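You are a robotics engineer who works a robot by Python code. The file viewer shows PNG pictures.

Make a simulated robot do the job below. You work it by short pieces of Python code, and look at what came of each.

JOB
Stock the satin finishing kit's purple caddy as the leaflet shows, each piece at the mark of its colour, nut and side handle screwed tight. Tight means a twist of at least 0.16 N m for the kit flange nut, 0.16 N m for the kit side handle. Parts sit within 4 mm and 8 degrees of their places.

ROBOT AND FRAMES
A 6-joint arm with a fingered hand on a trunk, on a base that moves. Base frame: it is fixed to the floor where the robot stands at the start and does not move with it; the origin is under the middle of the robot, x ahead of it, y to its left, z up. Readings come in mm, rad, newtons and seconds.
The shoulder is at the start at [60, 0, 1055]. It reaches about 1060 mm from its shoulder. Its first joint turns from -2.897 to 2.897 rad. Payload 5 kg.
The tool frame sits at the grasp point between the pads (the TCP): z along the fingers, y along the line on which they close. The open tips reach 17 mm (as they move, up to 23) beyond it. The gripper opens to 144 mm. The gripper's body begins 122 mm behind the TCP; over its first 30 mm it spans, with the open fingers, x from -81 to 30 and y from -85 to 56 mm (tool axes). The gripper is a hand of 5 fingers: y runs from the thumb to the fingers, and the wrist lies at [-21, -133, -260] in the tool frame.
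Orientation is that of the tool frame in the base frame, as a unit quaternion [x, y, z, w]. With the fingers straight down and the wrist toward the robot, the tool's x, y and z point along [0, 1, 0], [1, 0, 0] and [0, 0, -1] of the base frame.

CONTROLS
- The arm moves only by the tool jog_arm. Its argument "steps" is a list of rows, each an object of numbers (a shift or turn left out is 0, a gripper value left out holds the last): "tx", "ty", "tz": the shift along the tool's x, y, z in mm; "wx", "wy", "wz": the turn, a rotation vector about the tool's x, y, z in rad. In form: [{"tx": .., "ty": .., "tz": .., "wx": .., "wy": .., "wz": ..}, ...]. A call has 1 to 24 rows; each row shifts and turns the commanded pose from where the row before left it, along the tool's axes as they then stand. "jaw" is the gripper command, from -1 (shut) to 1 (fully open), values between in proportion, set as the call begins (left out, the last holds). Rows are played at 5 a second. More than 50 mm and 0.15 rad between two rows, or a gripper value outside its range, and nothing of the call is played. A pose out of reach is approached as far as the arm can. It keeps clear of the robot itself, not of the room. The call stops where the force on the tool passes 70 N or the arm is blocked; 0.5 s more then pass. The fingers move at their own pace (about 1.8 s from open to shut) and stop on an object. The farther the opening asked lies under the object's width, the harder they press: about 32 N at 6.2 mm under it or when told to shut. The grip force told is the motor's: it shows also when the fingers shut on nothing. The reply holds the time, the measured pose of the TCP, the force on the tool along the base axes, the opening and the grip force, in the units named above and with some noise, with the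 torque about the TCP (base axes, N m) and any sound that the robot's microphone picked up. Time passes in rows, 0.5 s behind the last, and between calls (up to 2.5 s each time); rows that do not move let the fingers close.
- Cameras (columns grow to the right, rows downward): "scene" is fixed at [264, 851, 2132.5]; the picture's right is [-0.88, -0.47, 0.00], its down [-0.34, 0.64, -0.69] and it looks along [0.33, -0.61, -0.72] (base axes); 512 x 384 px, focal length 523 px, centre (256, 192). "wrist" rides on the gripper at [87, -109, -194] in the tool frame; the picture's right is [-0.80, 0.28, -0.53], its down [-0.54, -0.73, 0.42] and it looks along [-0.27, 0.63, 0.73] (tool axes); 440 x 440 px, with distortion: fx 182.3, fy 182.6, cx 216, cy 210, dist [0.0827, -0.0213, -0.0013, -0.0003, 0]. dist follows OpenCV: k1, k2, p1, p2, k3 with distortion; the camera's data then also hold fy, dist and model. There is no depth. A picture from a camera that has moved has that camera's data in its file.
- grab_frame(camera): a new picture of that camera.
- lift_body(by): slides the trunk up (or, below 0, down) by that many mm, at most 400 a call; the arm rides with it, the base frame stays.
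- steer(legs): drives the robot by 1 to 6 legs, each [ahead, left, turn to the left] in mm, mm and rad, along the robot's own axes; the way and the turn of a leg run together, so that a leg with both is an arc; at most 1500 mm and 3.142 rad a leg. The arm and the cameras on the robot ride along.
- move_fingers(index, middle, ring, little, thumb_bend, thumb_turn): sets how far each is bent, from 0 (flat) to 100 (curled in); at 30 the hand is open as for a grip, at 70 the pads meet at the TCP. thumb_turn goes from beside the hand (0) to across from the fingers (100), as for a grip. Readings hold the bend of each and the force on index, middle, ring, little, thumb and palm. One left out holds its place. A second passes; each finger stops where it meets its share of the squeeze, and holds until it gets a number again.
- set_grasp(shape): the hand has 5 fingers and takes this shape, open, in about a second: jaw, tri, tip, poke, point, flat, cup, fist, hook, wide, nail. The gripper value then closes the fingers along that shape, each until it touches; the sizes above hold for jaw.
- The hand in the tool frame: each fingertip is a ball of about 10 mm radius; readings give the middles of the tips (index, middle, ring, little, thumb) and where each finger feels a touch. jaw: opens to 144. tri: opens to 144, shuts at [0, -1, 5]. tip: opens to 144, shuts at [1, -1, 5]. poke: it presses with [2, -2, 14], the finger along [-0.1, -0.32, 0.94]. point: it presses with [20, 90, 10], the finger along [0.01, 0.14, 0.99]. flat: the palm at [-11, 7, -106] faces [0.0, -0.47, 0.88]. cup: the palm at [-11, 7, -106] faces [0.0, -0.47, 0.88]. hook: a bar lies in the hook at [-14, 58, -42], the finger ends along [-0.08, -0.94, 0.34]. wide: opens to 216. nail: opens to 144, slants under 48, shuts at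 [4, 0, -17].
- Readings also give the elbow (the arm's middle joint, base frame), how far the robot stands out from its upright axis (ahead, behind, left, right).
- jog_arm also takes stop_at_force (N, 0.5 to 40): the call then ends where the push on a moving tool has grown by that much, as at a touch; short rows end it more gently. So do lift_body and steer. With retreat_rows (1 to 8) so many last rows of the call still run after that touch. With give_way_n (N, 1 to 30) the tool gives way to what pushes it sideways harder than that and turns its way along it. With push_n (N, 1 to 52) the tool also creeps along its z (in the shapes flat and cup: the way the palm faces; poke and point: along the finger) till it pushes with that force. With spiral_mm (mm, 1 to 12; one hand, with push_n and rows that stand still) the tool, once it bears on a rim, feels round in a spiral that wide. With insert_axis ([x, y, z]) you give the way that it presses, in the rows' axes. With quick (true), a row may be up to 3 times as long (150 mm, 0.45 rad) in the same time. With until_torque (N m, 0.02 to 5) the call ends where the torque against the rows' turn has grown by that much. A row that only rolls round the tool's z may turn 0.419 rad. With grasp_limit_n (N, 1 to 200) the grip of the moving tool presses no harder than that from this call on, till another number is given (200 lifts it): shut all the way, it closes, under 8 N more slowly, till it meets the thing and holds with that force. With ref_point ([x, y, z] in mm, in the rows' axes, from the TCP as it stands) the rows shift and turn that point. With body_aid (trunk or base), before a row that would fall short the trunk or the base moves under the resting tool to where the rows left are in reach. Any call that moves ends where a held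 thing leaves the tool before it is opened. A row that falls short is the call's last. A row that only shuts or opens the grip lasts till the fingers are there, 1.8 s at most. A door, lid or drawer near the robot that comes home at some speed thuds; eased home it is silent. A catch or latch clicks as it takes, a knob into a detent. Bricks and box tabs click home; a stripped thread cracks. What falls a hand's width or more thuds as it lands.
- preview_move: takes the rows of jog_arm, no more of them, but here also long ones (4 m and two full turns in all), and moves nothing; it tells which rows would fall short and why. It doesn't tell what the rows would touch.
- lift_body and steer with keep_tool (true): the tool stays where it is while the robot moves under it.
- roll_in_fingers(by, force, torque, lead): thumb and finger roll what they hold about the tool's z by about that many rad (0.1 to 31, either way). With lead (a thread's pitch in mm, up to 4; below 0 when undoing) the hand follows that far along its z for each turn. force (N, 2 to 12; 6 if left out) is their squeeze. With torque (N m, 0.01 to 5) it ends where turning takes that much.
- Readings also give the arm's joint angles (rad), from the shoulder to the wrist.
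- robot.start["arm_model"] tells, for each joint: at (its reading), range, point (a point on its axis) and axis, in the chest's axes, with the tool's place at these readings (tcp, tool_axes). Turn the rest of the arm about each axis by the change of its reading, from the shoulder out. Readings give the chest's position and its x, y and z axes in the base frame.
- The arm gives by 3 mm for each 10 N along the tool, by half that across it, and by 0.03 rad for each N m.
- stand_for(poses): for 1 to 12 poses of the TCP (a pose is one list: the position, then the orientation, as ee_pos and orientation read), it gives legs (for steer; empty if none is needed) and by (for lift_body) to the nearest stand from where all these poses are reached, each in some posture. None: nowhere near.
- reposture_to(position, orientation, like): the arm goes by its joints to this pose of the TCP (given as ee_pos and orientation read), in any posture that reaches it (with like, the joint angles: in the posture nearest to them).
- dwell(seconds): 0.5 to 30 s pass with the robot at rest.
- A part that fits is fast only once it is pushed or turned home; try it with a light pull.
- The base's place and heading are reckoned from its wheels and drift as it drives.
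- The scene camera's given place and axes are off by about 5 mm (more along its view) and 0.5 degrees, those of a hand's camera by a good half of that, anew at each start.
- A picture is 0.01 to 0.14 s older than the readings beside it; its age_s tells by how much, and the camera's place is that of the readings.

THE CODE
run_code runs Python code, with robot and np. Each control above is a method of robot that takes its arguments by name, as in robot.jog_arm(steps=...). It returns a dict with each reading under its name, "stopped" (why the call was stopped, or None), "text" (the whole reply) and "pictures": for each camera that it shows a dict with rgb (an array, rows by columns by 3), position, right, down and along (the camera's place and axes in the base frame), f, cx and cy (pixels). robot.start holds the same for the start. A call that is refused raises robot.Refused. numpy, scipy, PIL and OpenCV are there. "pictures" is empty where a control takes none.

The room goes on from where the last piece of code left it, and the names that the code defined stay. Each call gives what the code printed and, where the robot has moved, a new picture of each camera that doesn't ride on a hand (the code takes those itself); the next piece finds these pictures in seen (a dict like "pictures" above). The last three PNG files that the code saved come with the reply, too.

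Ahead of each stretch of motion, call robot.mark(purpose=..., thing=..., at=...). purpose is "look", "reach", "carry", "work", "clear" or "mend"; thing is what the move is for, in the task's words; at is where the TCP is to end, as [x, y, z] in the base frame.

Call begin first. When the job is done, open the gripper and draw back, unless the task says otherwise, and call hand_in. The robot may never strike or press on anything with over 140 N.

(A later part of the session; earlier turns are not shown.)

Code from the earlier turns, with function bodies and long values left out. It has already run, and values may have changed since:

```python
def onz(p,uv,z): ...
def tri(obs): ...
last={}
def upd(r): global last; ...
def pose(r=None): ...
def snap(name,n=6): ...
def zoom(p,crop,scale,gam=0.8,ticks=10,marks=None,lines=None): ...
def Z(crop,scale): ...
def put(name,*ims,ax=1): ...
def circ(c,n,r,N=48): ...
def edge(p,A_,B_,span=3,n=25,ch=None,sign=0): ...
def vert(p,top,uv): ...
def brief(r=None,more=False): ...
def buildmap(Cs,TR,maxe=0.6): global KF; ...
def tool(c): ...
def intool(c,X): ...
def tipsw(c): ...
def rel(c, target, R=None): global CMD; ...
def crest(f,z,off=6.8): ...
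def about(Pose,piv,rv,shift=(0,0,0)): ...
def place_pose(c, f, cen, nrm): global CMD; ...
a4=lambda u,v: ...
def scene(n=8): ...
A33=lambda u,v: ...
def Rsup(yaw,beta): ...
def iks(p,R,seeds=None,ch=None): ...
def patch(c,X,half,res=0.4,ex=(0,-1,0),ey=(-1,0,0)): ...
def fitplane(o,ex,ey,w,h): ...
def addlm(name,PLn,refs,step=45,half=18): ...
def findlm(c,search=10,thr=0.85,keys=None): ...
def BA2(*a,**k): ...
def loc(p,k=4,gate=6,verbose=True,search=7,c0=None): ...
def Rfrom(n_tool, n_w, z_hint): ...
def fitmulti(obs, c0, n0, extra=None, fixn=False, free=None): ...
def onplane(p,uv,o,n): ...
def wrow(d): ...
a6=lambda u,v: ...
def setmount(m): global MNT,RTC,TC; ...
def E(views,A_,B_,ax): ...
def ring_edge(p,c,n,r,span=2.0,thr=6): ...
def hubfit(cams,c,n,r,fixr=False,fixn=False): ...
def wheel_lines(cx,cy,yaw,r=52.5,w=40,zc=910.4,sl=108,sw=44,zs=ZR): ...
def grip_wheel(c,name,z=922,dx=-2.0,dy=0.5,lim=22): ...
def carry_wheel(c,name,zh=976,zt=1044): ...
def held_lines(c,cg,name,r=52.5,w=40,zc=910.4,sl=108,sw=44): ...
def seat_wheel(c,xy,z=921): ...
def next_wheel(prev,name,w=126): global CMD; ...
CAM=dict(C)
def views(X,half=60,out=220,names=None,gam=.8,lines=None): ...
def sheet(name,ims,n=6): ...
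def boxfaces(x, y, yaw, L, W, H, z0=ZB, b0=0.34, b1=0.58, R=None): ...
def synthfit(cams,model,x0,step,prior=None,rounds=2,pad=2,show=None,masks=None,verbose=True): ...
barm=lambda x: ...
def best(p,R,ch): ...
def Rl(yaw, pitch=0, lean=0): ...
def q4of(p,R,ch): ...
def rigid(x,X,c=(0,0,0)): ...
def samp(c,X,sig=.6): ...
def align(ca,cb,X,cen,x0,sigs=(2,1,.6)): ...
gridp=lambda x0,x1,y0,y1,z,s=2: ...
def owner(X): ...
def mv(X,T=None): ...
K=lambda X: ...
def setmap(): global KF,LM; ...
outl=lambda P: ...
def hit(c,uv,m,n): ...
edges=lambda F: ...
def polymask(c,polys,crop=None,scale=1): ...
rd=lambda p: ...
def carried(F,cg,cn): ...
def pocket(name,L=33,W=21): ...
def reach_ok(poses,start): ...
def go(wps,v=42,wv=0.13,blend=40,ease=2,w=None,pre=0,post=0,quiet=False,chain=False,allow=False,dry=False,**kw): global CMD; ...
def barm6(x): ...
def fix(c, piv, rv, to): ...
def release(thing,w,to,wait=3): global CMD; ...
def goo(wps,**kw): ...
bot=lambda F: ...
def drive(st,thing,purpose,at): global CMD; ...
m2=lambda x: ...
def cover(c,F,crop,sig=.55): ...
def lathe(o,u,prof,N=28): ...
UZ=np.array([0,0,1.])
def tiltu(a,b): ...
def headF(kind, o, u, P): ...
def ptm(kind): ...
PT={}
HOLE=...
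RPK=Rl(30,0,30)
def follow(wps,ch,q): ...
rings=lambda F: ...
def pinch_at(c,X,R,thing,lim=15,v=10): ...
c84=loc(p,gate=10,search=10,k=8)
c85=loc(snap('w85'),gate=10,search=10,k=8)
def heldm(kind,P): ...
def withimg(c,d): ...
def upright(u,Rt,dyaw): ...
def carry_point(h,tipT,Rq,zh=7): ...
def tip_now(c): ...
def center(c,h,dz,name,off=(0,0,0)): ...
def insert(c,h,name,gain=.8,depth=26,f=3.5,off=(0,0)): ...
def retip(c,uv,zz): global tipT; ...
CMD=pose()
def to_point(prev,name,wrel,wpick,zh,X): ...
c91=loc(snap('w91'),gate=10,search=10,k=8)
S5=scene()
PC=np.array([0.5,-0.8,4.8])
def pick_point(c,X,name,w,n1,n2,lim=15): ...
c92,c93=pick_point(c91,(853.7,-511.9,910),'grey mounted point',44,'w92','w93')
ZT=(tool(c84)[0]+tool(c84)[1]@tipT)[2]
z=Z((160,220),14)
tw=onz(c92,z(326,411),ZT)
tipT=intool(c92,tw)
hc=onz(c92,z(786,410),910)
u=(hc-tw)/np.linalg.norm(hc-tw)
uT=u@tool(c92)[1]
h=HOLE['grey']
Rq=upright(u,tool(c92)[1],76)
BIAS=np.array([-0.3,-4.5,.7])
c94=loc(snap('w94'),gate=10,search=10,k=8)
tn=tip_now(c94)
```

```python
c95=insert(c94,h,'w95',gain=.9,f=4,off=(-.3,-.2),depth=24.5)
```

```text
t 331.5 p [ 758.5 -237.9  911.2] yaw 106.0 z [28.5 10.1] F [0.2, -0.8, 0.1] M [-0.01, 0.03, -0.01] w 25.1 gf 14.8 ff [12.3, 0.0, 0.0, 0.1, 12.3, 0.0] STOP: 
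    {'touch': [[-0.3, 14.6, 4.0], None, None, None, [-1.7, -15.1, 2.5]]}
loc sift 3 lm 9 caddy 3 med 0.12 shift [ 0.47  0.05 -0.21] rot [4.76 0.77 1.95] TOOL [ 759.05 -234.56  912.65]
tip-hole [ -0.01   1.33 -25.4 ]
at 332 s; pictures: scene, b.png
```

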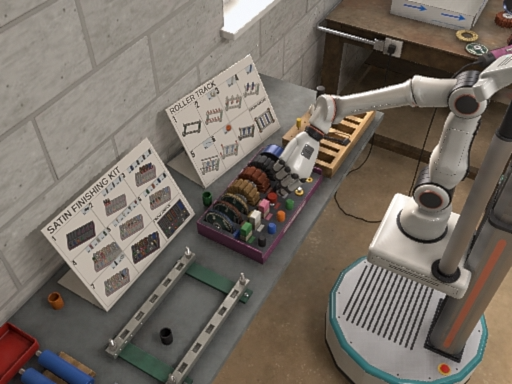

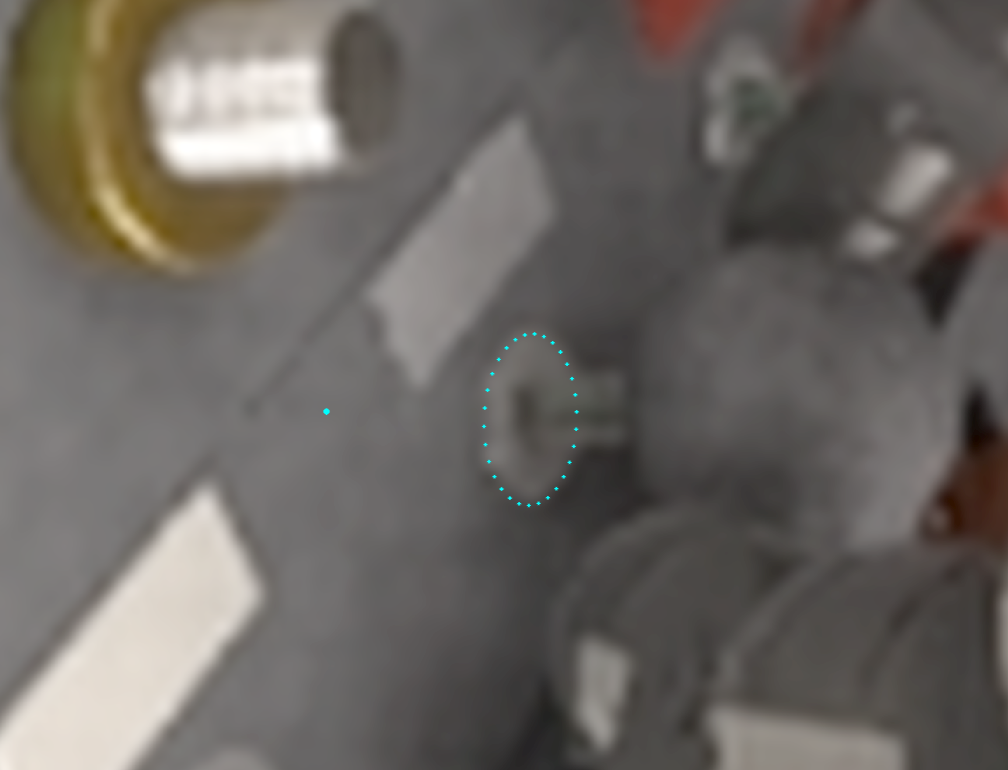

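```python
def headF(kind,o,u,P):
    r,h=P[:2]
    if kind=='grey':
        t=np.linspace(-np.pi/2,np.pi/2,13); return [(lathe(o,u,zip(r*np.cos(t),h/2+h/2*np.sin(t))),None,'h')]
    if kind=='white':
        return [(lathe(o,u,[(r,0),(r,P[2]),(P[3],h)]),None,'h')]
    return [(lathe(o,u,[(r,0),(r,h)]),None,'h'),(lathe(o,u,[(r,h)]),u,'t')]
PT['white']=synthfit([c91,CAM['w49'],CAM['w20'],CAM['w13'],CAM['w50']],ptm('white'),[840.5,-662.5,896,881,2.9,12.5,38,12,2],[.3,.3,.4,0,0,.3,.4,.6,0],rounds=2,show='a.png')
RPK=Rl(30,0,35); BIAS=np.array([-1.6,-4.8,.7])
to_point('grey mounted point','white mounted point',36,40,952,PT['white'])
c96=loc(snap('w96'),gate=10,search=10,k=8); print(pose()[0]-tool(c96)[0])
put('b.png',zoom(c96,(160,210,260,310),9,lines=rings(ptm('white')(PT['white']))))
put('c.png',zoom(c96,(0,0,440,440),2))
```

```text
[ 840.05 -662.51  895.4   881.      2.9    11.99   39.23   12.68    2.  ] rms 17.9
t 337.5 p [ 840.  -662.7  950.1] yaw 30.0 z [ 16.6 -28.2] F [0.4, -0.2, 0.3] M [-0.02, -0.01, -0.02] w 33.7 gf 0.0 ff [0.0, 0.0, 0.0, 0.0, 0.0, 0.0] STOP: 
loc sift 163 lm 14 caddy 0 med 0.24 shift [ 0.35  3.01 -0.96] rot [ 4.44 -2.76  0.4 ] TOOL [ 840.35 -658.35  949.82]
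[-0.35 -4.35  0.28]
at 338 s; pictures: scene, a.png, b.png, c.png
```

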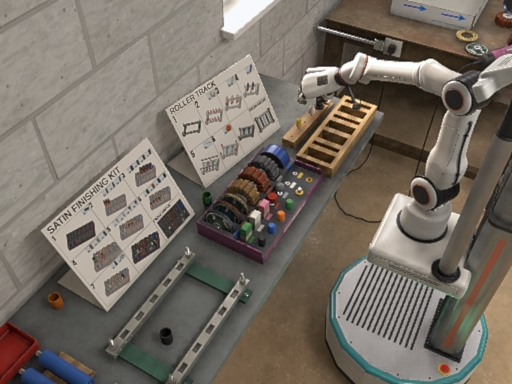

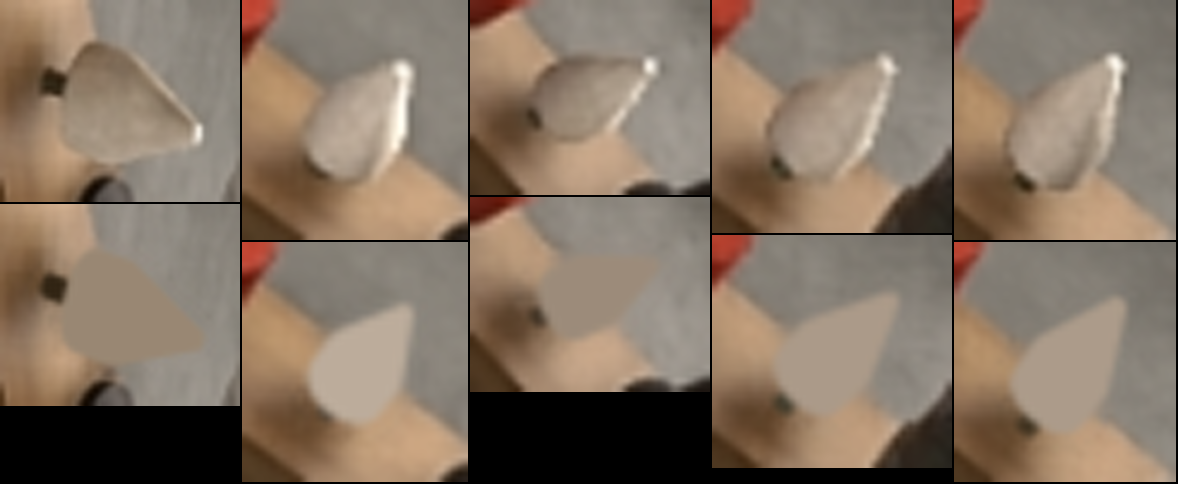

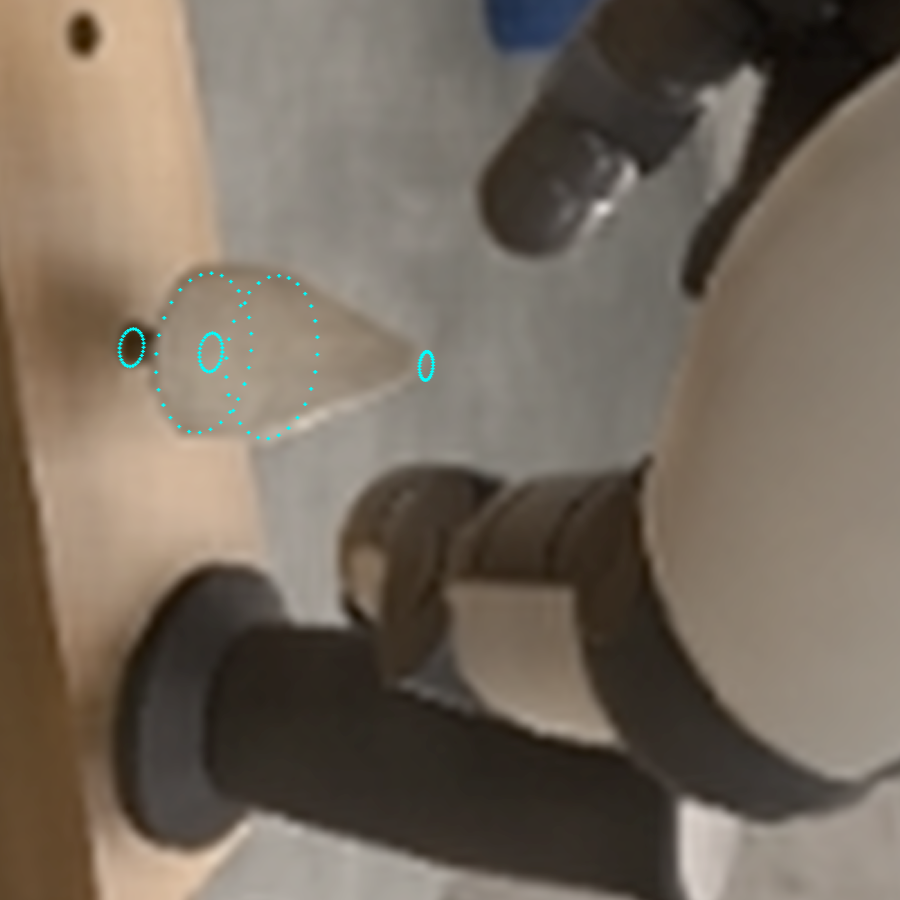

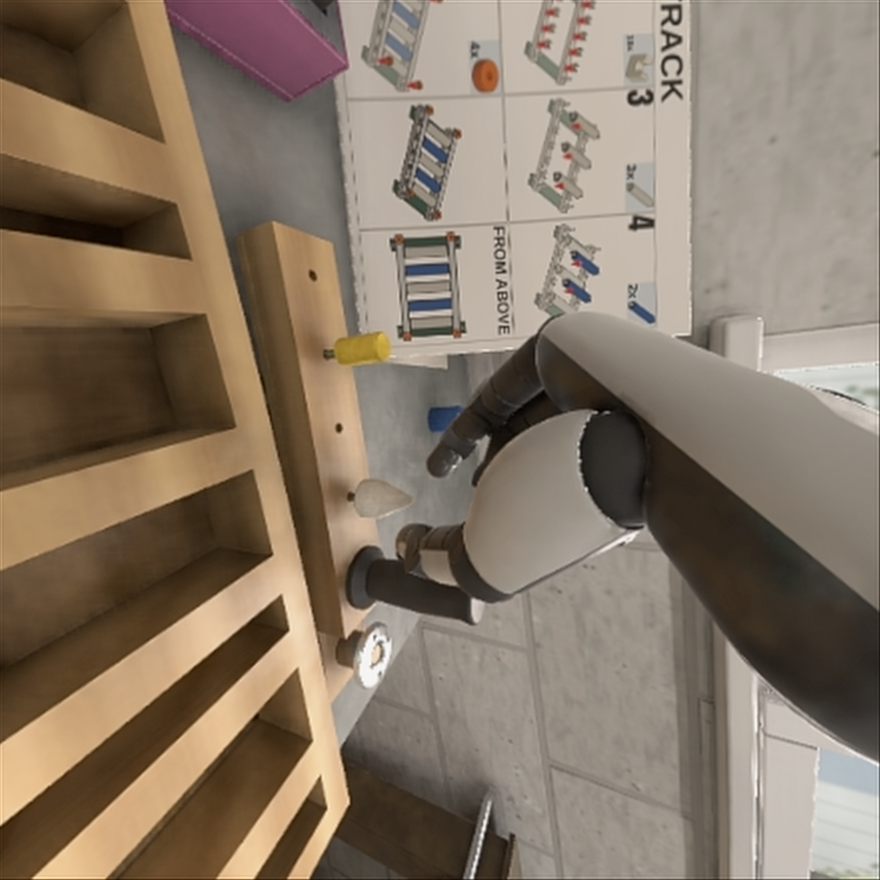

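```python
c97,c98=pick_point(c96,(840.3,-662.1,902),'white mounted point',40,'w97','w98',lim=14)
```

```text
t 341.2 p [ 839.2 -665.   905.5] yaw 30.0 z [ 16.4 -28.5] F [-0.4, -0.7, 0.1] M [-0.04, -0.01, 0.0] w 24.1 gf 14.7 ff [11.1, 0.1, 0.0, 0.1, 11.5, 0.1] STOP: 
    {'mean force': [0.03, -0.12, 0.01], 'touch': [[1.1, 12.5, 4.1], None, None, None, [1.5, -12.9, 2.6]]}
loc sift 151 lm 14 caddy 0 med 0.29 shift [ 0.59  2.7  -0.37] rot [ 2.45 -2.24  0.56] TOOL [ 840.25 -659.28  905.46]
t 343.1 p [ 839.2 -663.9  940.2] yaw 30.1 z [ 16.4 -28.5] F [-0.1, -0.9, 0.4] M [0.0, -0.02, -0.02] w 24.0 gf 14.0 ff [11.6, 0.0, 0.0, 0.0, 11.5, 0.0] STOP: 
    {'touch': [[0.7, 12.5, 4.1], None, None, None, [1.1, -12.4, 2.6]]}
loc sift 157 lm 14 caddy 0 med 0.24 shift [ 1.71  2.62 -0.36] rot [ 1.62  0.3  -1.62] TOOL [ 840.58 -658.88  939.58]
at 343 s; pictures: scene, a.png, b.png
```

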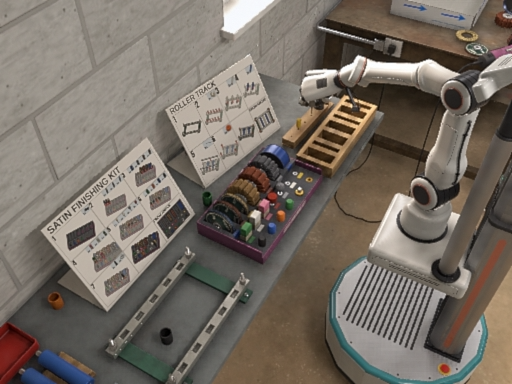

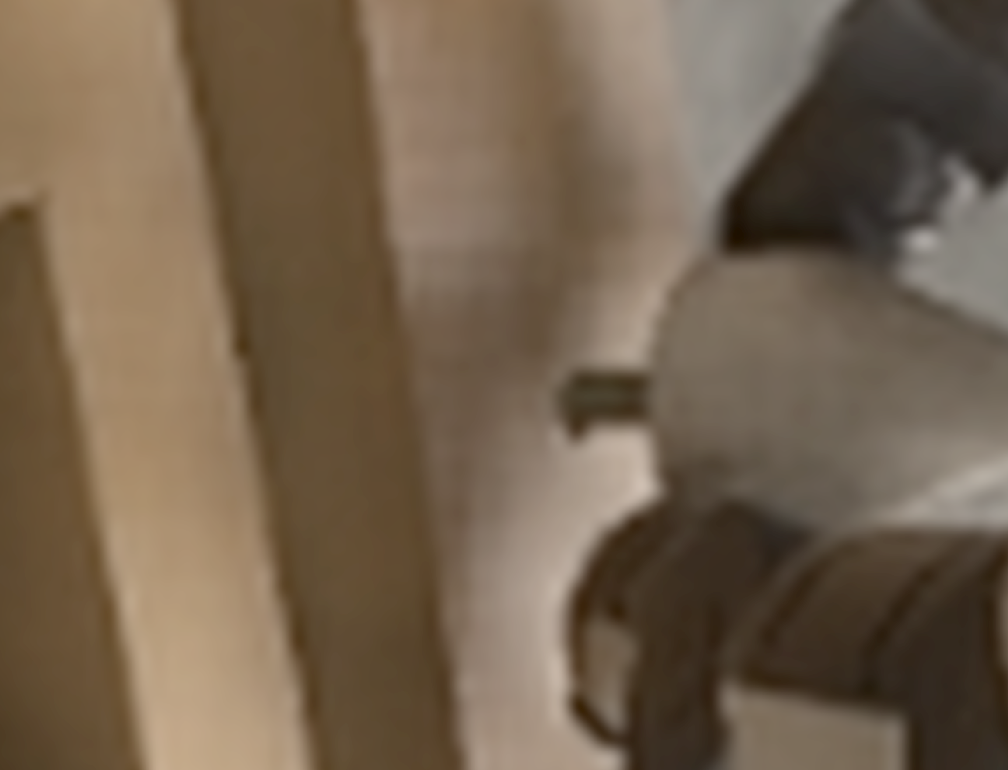

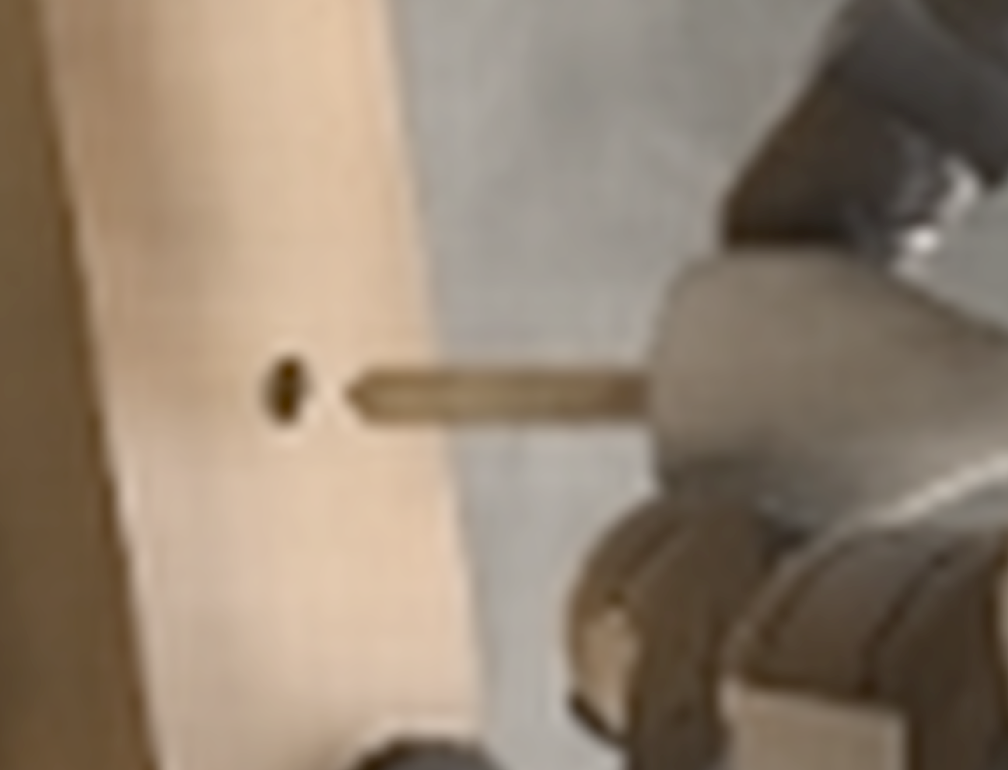

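```python
def prep(ca,uv,hc):
    global tipT,uT
    tw=onz(ca,z(*uv),ZT); tipT=intool(ca,tw); hc=tool(ca)[0]+tool(ca)[1]@np.array(hc); u=(hc-tw)/np.linalg.norm(hc-tw); uT=u@tool(ca)[1]; print(tw,hc,np.degrees(u)); return u
def hover_point(h,Rq,name):
    global BIAS
    BIAS=np.array([-0.6,-4.3,.5])
    carry_point(h,tipT,Rq,zh=5)
    c=loc(snap(name),gate=10,search=10,k=8); tn=tip_now(c); print('tip-hole',tn-h,'axis',np.degrees(tool(c)[1]@uT),last['joint angles'])
    put('b.png',zoom(c,(160,220,232,275),14,gam=.65,lines=[circ(h,UZ,3.3,20),circ(h,UZ,8,30)],marks=[tn])); return c
u=prep(c97,(349,395),(1.0,0,3.3)); h=HOLE['white']
c99=hover_point(h,upright(u,tool(c97)[1],69),'w99')
```

```text
[ 837.17 -660.9   857.24] [ 840.79 -660.21  902.19] [ 4.6   0.87 57.1 ]
t 346.5 p [ 760.  -289.4  934.9] yaw 99.1 z [33.1  9.1] F [0.2, 0.4, -0.9] M [-0.01, 0.04, -0.04] w 24.2 gf 13.8 ff [11.4, 0.0, 0.0, 0.0, 11.4, 0.0] STOP: 
    {'touch': [[0.9, 13.7, 3.7], None, None, None, [0.6, -13.9, 3.0]]}
loc sift 5 lm 8 caddy 2 med 0.07 shift [ 1.07  0.51 -0.64] rot [5.34 1.38 2.3 ] TOOL [ 759.29 -286.94  934.23]
tip-hole [0.36 1.17 4.11] axis [ 0.19 -0.53 57.29] [0.098, -0.234, 0.0, 2.311, 0.789, 1.175, -2.967]
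at 346 s; pictures: scene, b.png
```

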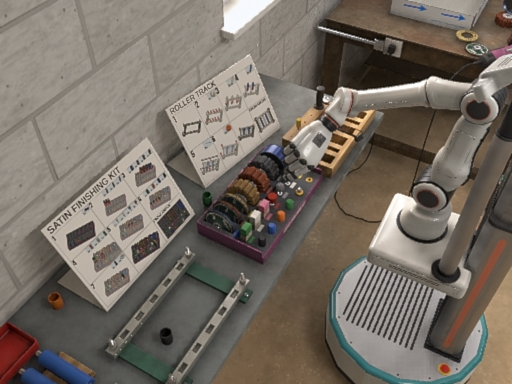

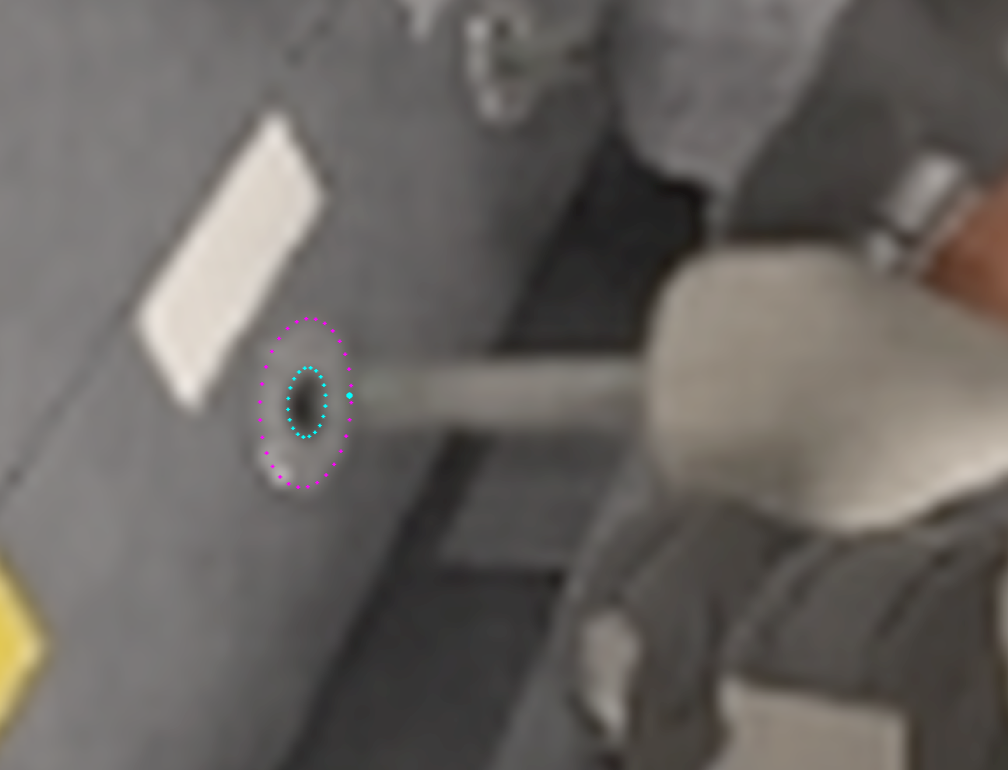

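```python
hc=tool(c97)[0]+tool(c97)[1]@np.array([1.0,0,3.3])
print('stand holes',tri([(c96,np.array([339/2,428/2])),(c91,np.array([381/2,635/2])),(c85,Z((160,210),9)(160,354))]))
for zm in (881,881.5,882):
    mo=onz(c97,z(577,399),zm); dv=(mo-hc); 
    for zt in (857.2,856,855): print(zm,zt,'mouth',mo[:2],'line',(hc+dv*(zt-hc[2])/dv[2])[:2],'ray',onz(c97,z(349,395),zt)[:2])
print('hole seen from c98',onz(c98,z(286,390),881.5),'c96',onz(c96,Z((160,210),9)(133,343),881.5))
print('apex',onz(c96,Z((160,210),9)(420,362),933.5))
put('a.png',zoom(c98,(175,225,250,275),13,gam=.7))
```

```text
stand holes (array([ 844.02, -611.85,  882.32]), [0.2, 0.1, 0.3])
881 857.2 mouth [ 840.66 -661.58] line [ 840.52 -663.12] ray [ 837.22 -660.93]
881 856 mouth [ 840.66 -661.58] line [ 840.52 -663.2 ] ray [ 838.66 -661.73]
881 855 mouth [ 840.66 -661.58] line [ 840.51 -663.26] ray [ 839.87 -662.39]
881.5 857.2 mouth [ 839.93 -661.18] line [ 838.93 -662.32] ray [ 837.22 -660.93]
881.5 856 mouth [ 839.93 -661.18] line [ 838.88 -662.38] ray [ 838.66 -661.73]
881.5 855 mouth [ 839.93 -661.18] line [ 838.84 -662.42] ray [ 839.87 -662.39]
882 857.2 mouth [ 839.21 -660.78] line [ 837.26 -661.49] ray [ 837.22 -660.93]
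882 856 mouth [ 839.21 -660.78] line [ 837.17 -661.52] ray [ 838.66 -661.73]
882 855 mouth [ 839.21 -660.78] line [ 837.09 -661.55] ray [ 839.87 -662.39]
hole seen from c98 [ 840.11 -661.89  881.5 ] c96 [ 840.09 -661.79  881.5 ]
apex [ 840.44 -662.25  933.5 ]
at 346 s; pictures: a.png
```

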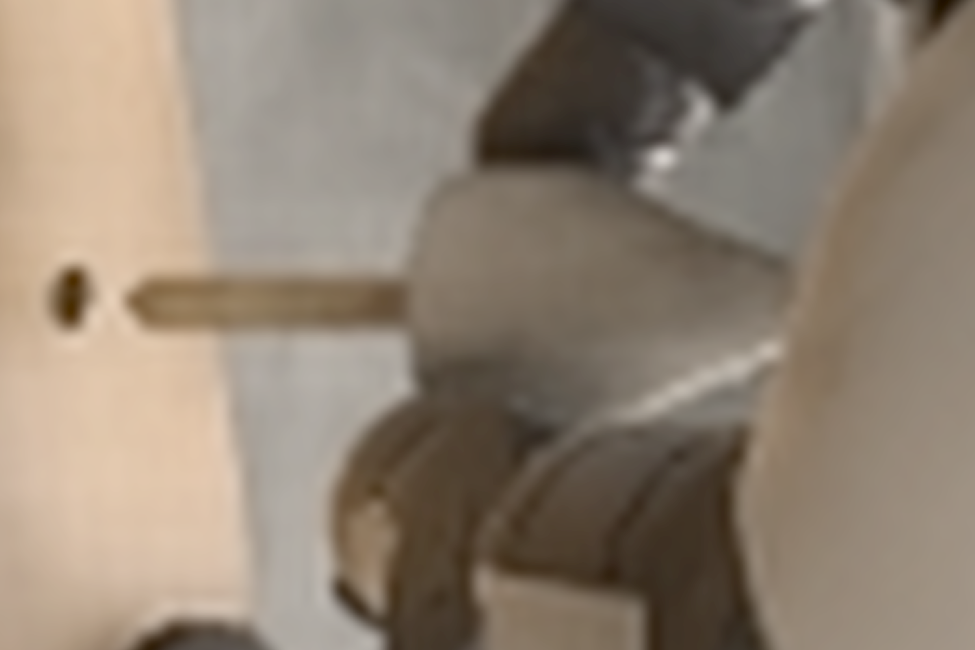

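```python
ZT=856.2
u=prep(c97,(349,395),(1.0,0,3.3)); print(tip_now(c99)-h)
d=h-tip_now(c99); P=CMD; dx=np.r_[d[:2]*.9,0]
tw=P[0]+P[1]@tipT
A1=about(P,tw,(0,0,-1),dx+[0,0,min(0,d[2]+2)]); A2=about(P,tw,(0,0,-3),dx+[0,0,d[2]-24.5])
go([A1,A2],v=4,wv=.02,blend=.5,ease=1,chain=True,stop_at_force=4)
c100=loc(snap('w100'),gate=10,search=10,k=8); tn=tip_now(c100); print('tip-hole',tn-h)
put('b.png',zoom(c100,(160,220,232,275),14,gam=.65,lines=[circ(h,UZ,8,30)],marks=[tn]))
```

```text
[ 838.42 -661.59  856.2 ] [ 840.79 -660.21  902.19] [ 2.94  1.72 57.19]
[1.47 2.19 3.16]
t 347.8 p [ 760.3 -292.4  932.2] yaw 97.9 z [33.3  8.5] F [0.1, -0.7, 0.8] M [0.0, 0.01, 0.01] w 23.1 gf 14.1 ff [11.8, 0.1, 0.0, 0.0, 11.8, 0.0] STOP: stopped in row 4: the force on the tool changed by as much as was asked; the commanded pos
    {'touch': [[0.4, 12.9, 4.3], None, None, None, [1.7, -13.4, 3.0]]}
loc sift 11 lm 8 caddy 2 med 0.1 shift [ 0.79 -0.14  0.  ] rot [7.57 0.12 2.31] TOOL [ 758.36 -288.59  932.11]
tip-hole [0.52 0.51 1.04]
at 348 s; pictures: scene, b.png
```

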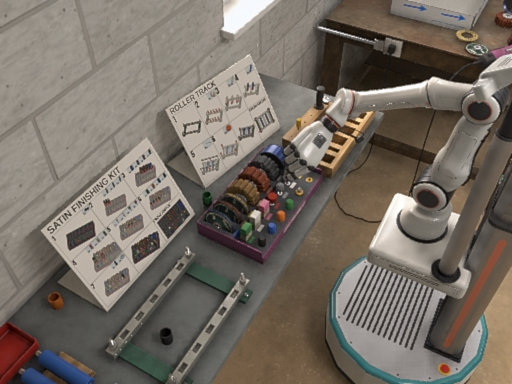

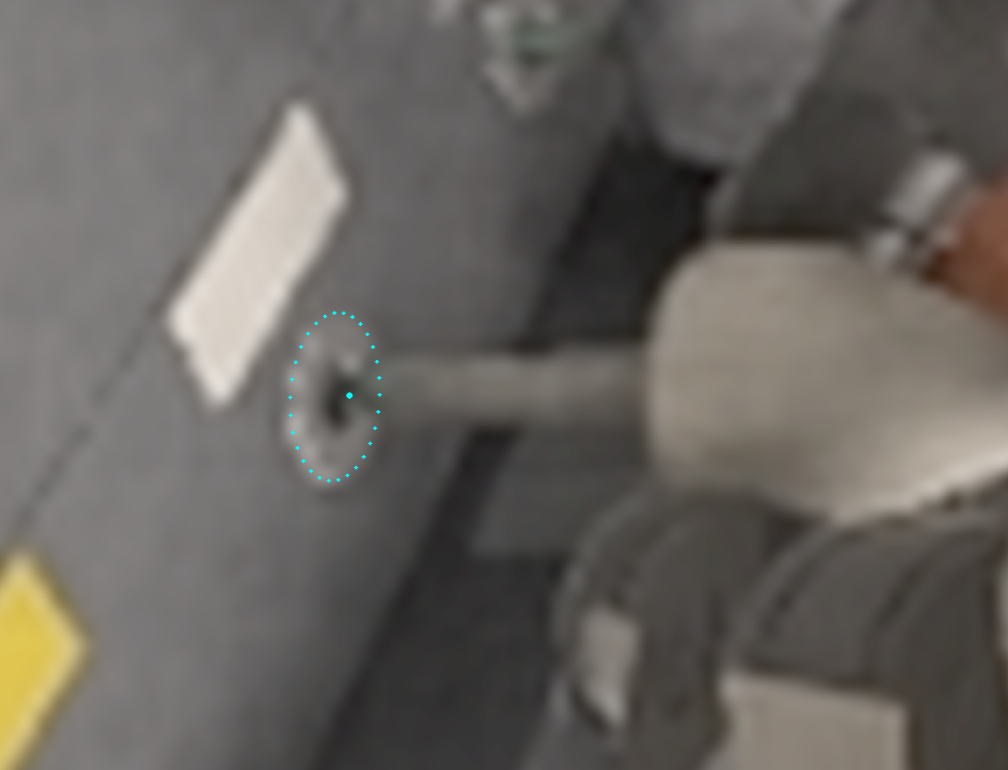

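```python
retip(c100,z(349,391),882.0); print(tip_now(c100)-h)
CMD=pose()
c101=center(c100,h,1.2,'w101',off=(.3,.3,0))
```

```text
tip [ 761.12 -285.57  882.  ] [27.25 -1.75 42.22]
[1.24 1.66 0.2 ]
loc sift 12 lm 8 caddy 2 med 0.1 shift [ 0.29 -0.38 -0.57] rot [5.54 0.47 2.21] TOOL [ 757.62 -289.78  932.18]
tip-hole [0.57 0.51 0.28]
at 348 s; pictures: scene, b.png
```

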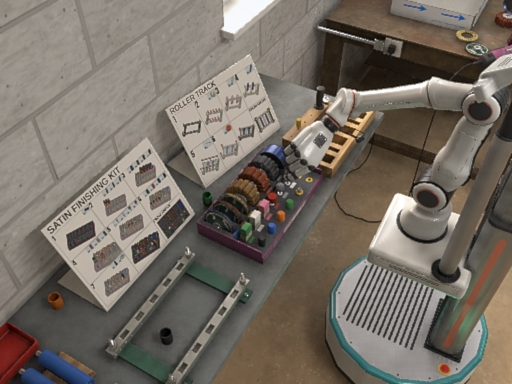

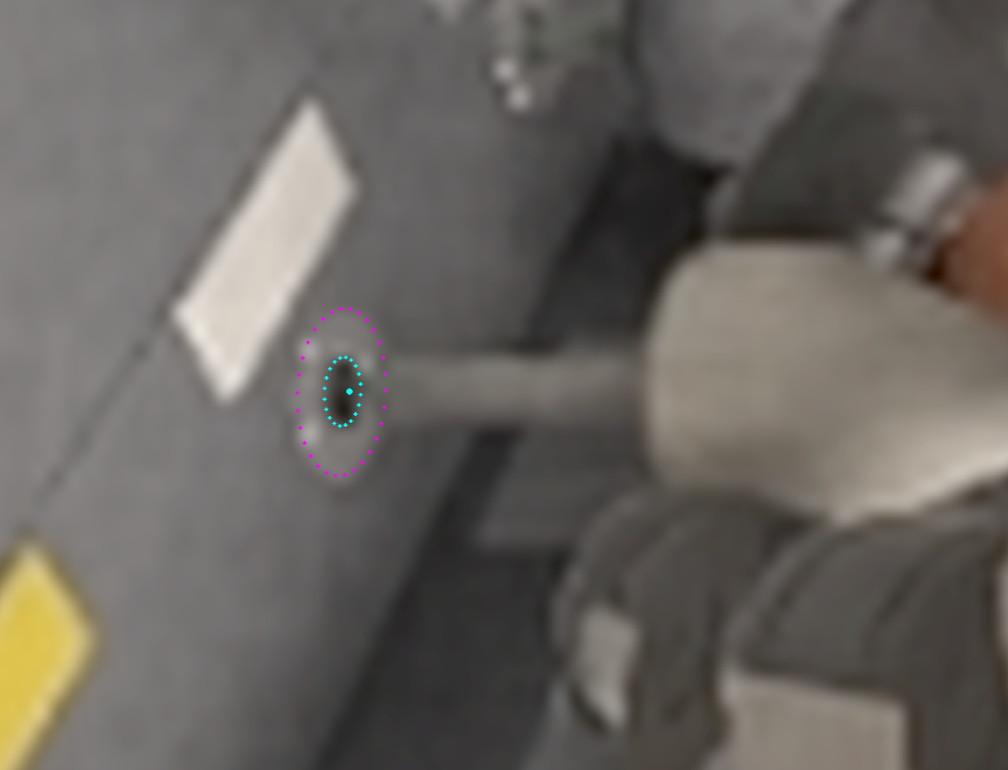

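```python
d=h-tip_now(c101); P=CMD; dx=np.r_[d[:2]*1.2,0]
tw=P[0]+P[1]@tipT
go([about(P,tw,(0,0,0),dx)],v=4,ease=0,chain=True,quiet=True)
go([about(P,tw,(0,0,-2),dx+[0,0,-24.5])],v=4,wv=.02,ease=1,chain=True,stop_at_force=4.5)
c102=loc(snap('w102'),gate=10,search=10,k=8); tn=tip_now(c102); print('tip-hole',tn-h)
put('b.png',zoom(c102,(160,220,232,275),14,gam=.65,lines=[circ(h,UZ,8,30)],marks=[tn]))
```

```text
t 350.8 p [ 756.6 -294.3  908.1] yaw 95.7 z [33.8  7.1] F [1.0, -0.4, 0.5] M [-0.02, -0.03, -0.03] w 23.1 gf 13.8 ff [11.7, 0.0, 0.0, 0.0, 11.8, 0.0] STOP: 
    {'touch': [[0.5, 12.6, 3.8], None, None, None, [1.8, -13.0, 3.3]]}
loc sift 8 lm 8 caddy 2 med 0.1 shift [1.8  1.71 0.17] rot [4.62 4.24 1.21] TOOL [ 757.43 -289.69  906.71]
tip-hole [  0.8    0.45 -25.18]
at 351 s; pictures: scene, b.png
```

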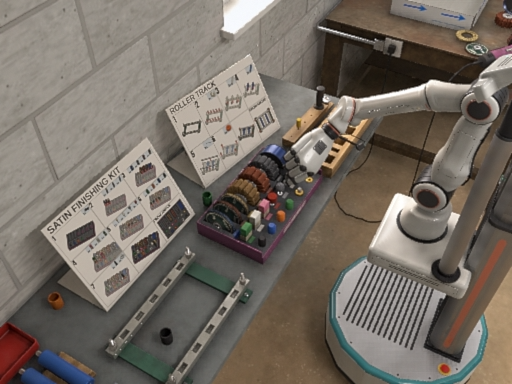

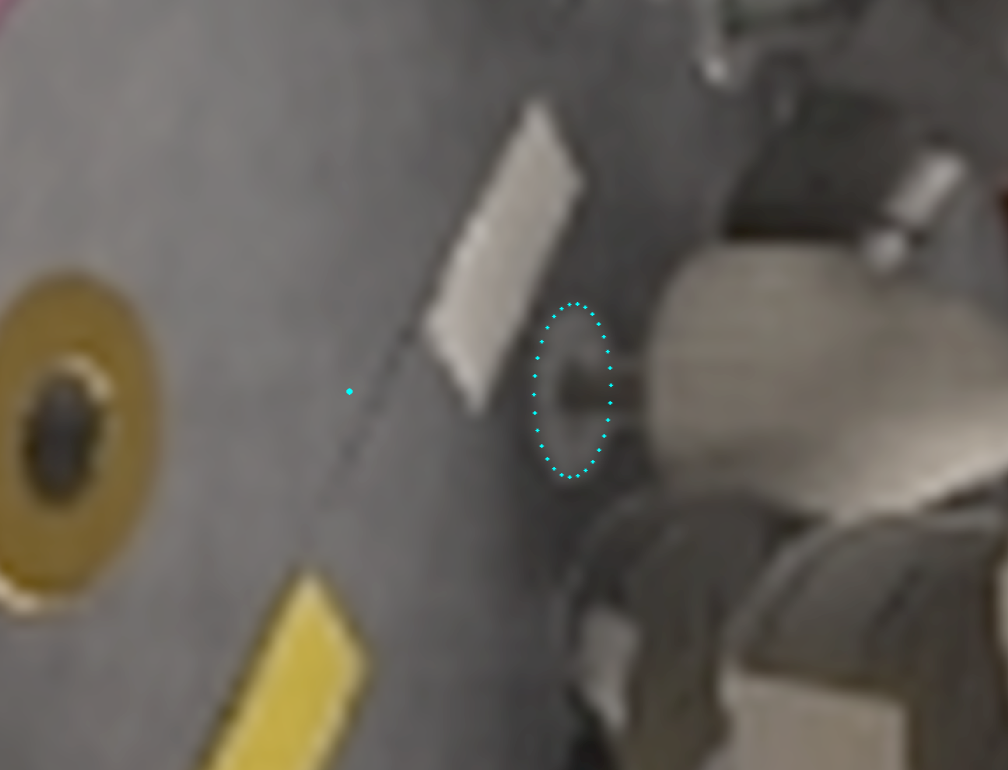

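```python
RPK=Rl(30,0,28); BIAS=np.array([-1.,-4.6,.6])
to_point('white mounted point','yellow mounted point',32,34,952,PT['yellow'])
c103=loc(snap('w103'),gate=10,search=10,k=8); print(pose()[0]-tool(c103)[0])
put('b.png',zoom(c103,(160,210,260,310),9,lines=rings(ptm('yellow')(PT['yellow']))))
S5=scene(); put('c.png',zoom(S5,(230,160,320,250),9))
```

```text
t 356.0 p [ 845.  -565.9  952.7] yaw 30.0 z [ 13.4 -23.4] F [-0.4, -1.2, -0.9] M [0.03, 0.0, -0.01] w 32.7 gf 0.0 ff [0.0, 0.1, 0.0, 0.0, 0.0, 0.0] STOP: 
loc sift 173 lm 9 caddy 0 med 0.3 shift [0.94 2.5  0.08] rot [ 3.3  -1.23 -0.65] TOOL [ 847.25 -560.4   952.84]
[-2.25 -5.5  -0.14]
at 356 s; pictures: scene, b.png, c.png
```

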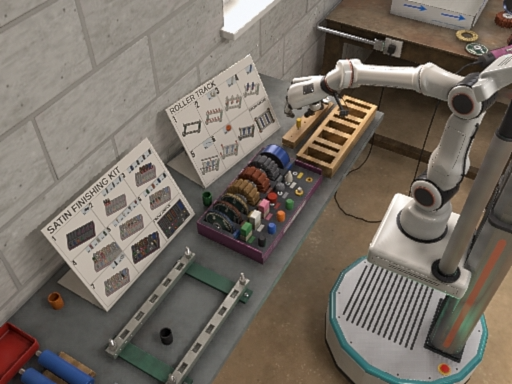

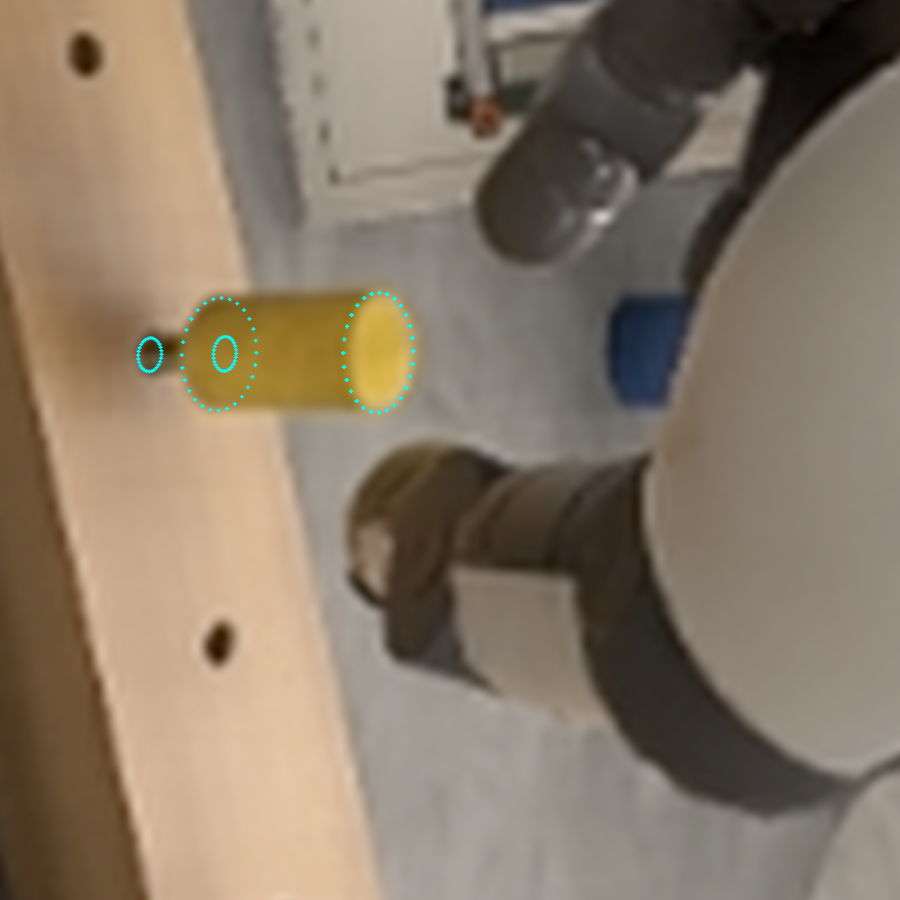

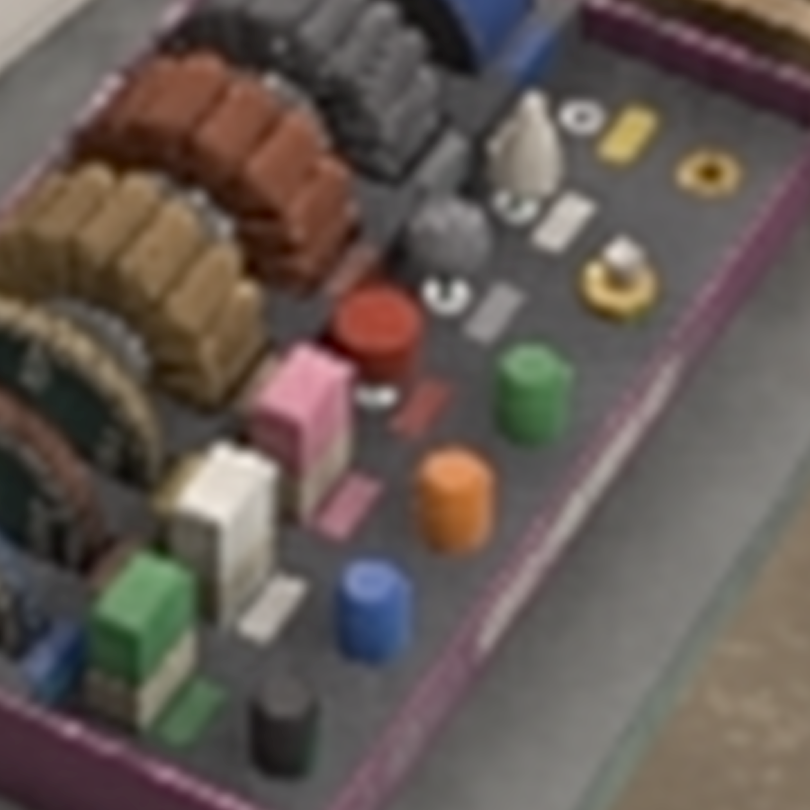

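```python
PC=np.array([0.7,-0.8,4.8])
c104,c105=pick_point(c103,(849.2,-562.3,913),'yellow mounted point',33,'w104','w105',lim=14)
```

```text
t 359.6 p [ 848.9 -567.3  918. ] yaw 30.0 z [ 13.5 -23.5] F [0.0, -0.8, 0.8] M [0.0, -0.04, 0.02] w 14.2 gf 14.6 ff [13.2, 0.0, 0.1, 0.1, 12.9, 0.0] STOP: 
    {'mean force': [0.04, 0.15, -0.06], 'touch': [[1.6, 8.4, 4.0], None, None, None, [0.7, -9.7, 4.1]]}
loc sift 145 lm 4 caddy 0 med 0.28 shift [2.32 3.35 0.44] rot [ 3.02 -2.67  0.01] TOOL [ 849.03 -559.94  916.93]
t 361.3 p [ 847.4 -566.3  951.2] yaw 30.0 z [ 13.5 -23.5] F [-0.1, 0.3, -0.5] M [0.03, 0.02, -0.03] w 14.2 gf 13.8 ff [13.0, 0.1, 0.0, 0.0, 13.0, 0.1] STOP: 
    {'touch': [[3.0, 8.4, 5.2], None, None, None, [0.1, -8.7, 3.8]]}
loc sift 171 lm 8 caddy 0 med 0.32 shift [1.26 2.59 0.06] rot [ 3.55 -0.06  0.18] TOOL [ 848.85 -560.18  951.17]
at 361 s; pictures: scene, a.png, b.png
```

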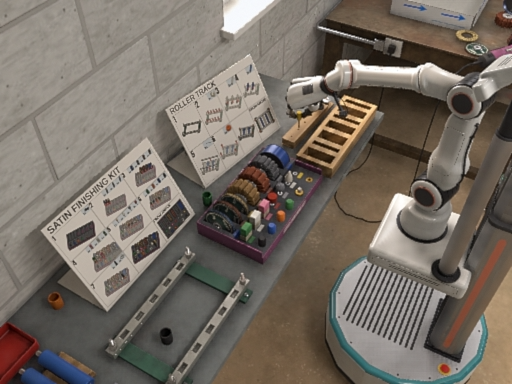

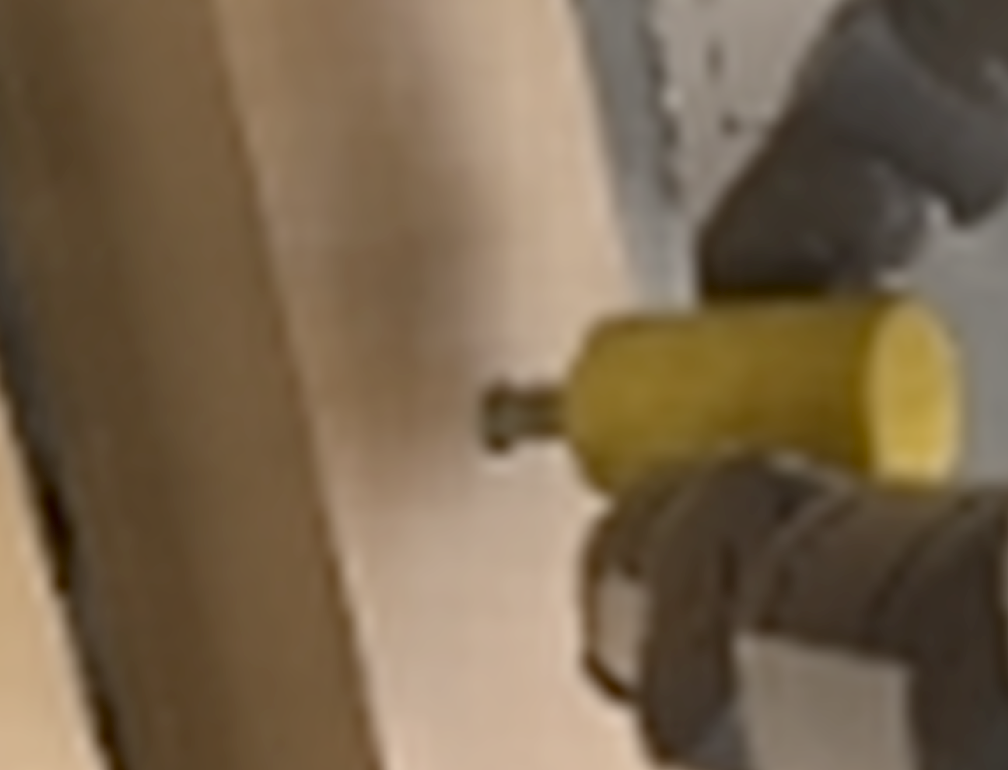

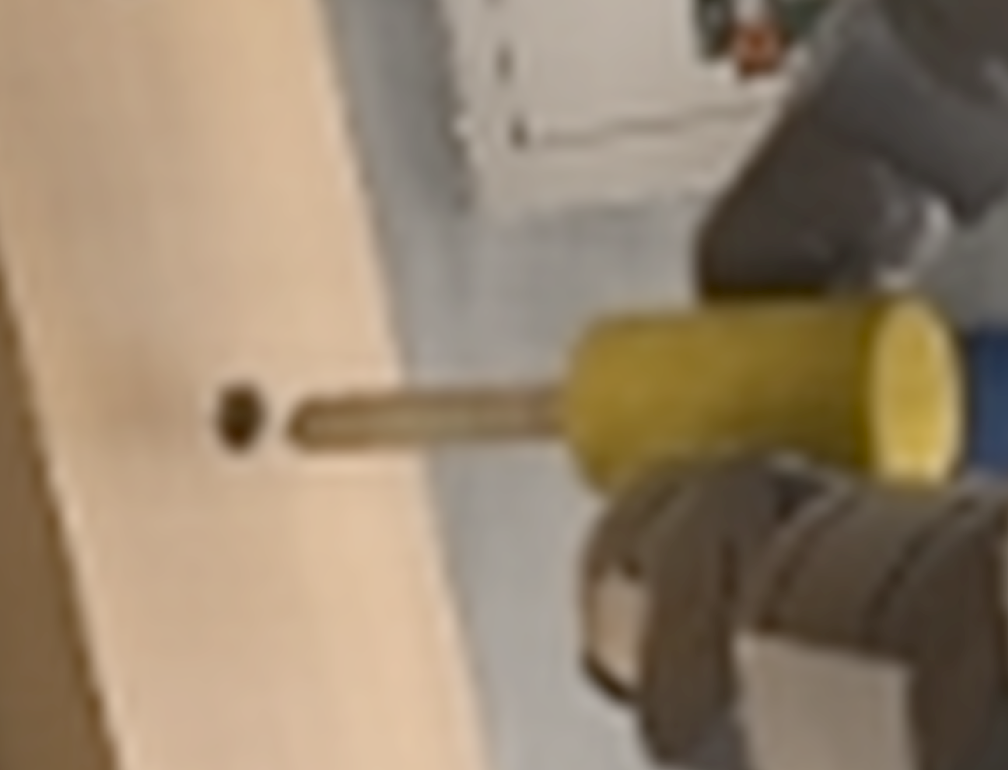

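```python
ZT=856.0
print('top',onz(c104,z(914,396),927),'mouth',onz(c104,z(502,415),881.6),'hole',onz(c105,z(240,416),881.6))
u=prep(c104,(292,424),(1.2,-0.4,4.3)); h=HOLE['yellow']
Rq=upright(u,tool(c104)[1],55)
c106=hover_point(h,Rq,'w106')
```

```text
top [ 851.15 -561.27  927.  ] mouth [ 849.39 -561.95  881.6 ] hole [ 849.01 -561.89  881.6 ]
[ 847.45 -561.74  856.  ] [ 849.17 -560.98  912.57] [ 1.74  0.76 57.26]
t 364.3 p [ 753.7 -343.3  948.6] yaw 84.9 z [27.4 -0.9] F [-0.6, 0.6, 0.2] M [0.04, 0.0, 0.03] w 12.6 gf 13.5 ff [12.3, 0.0, 0.0, 0.0, 12.5, 0.0] STOP: 
    {'touch': [[1.7, 9.1, 4.9], None, None, None, [1.8, -8.2, 3.8]]}
loc sift 19 lm 9 caddy 2 med 0.09 shift [ 1.22  0.43 -0.5 ] rot [ 5.95 -0.06  0.95] TOOL [ 754.01 -340.07  947.05]
tip-hole [-2.88  0.63  4.29] axis [-0.07 -0.03 57.3 ] [0.141, -0.305, 0.0, 2.272, 0.613, 1.114, -2.566]
at 364 s; pictures: scene, b.png
```

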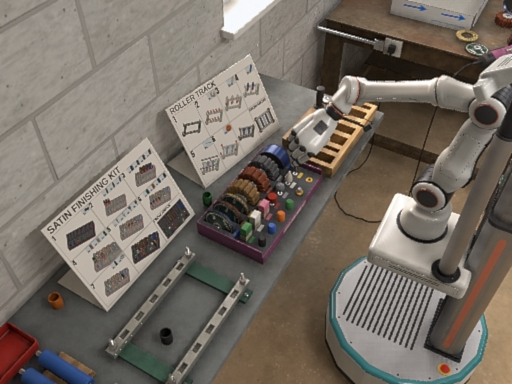

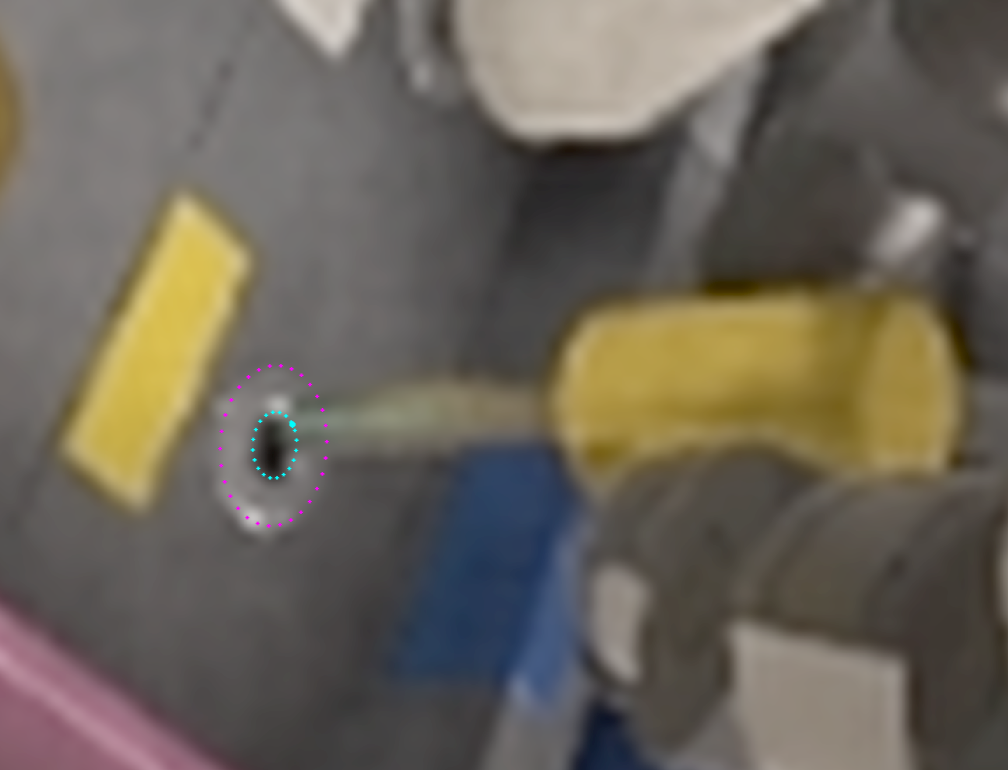

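```python
ZT=855.4; u=prep(c104,(292,423),(1.2,-0.4,4.3)); print(tip_now(c106)-h)
c107=center(c106,h,2,'w107')
```

```text
[ 848.07 -561.94  855.4 ] [ 849.17 -560.98  912.57] [ 1.11  0.95 57.28]
[-2.36  1.04  3.71]
loc sift 19 lm 9 caddy 2 med 0.16 shift [ 1.84  0.51 -0.42] rot [7.89 1.43 0.55] TOOL [ 757.1  -341.69  945.11]
tip-hole [ 0.72 -0.5   1.76]
at 365 s; pictures: scene, b.png
```

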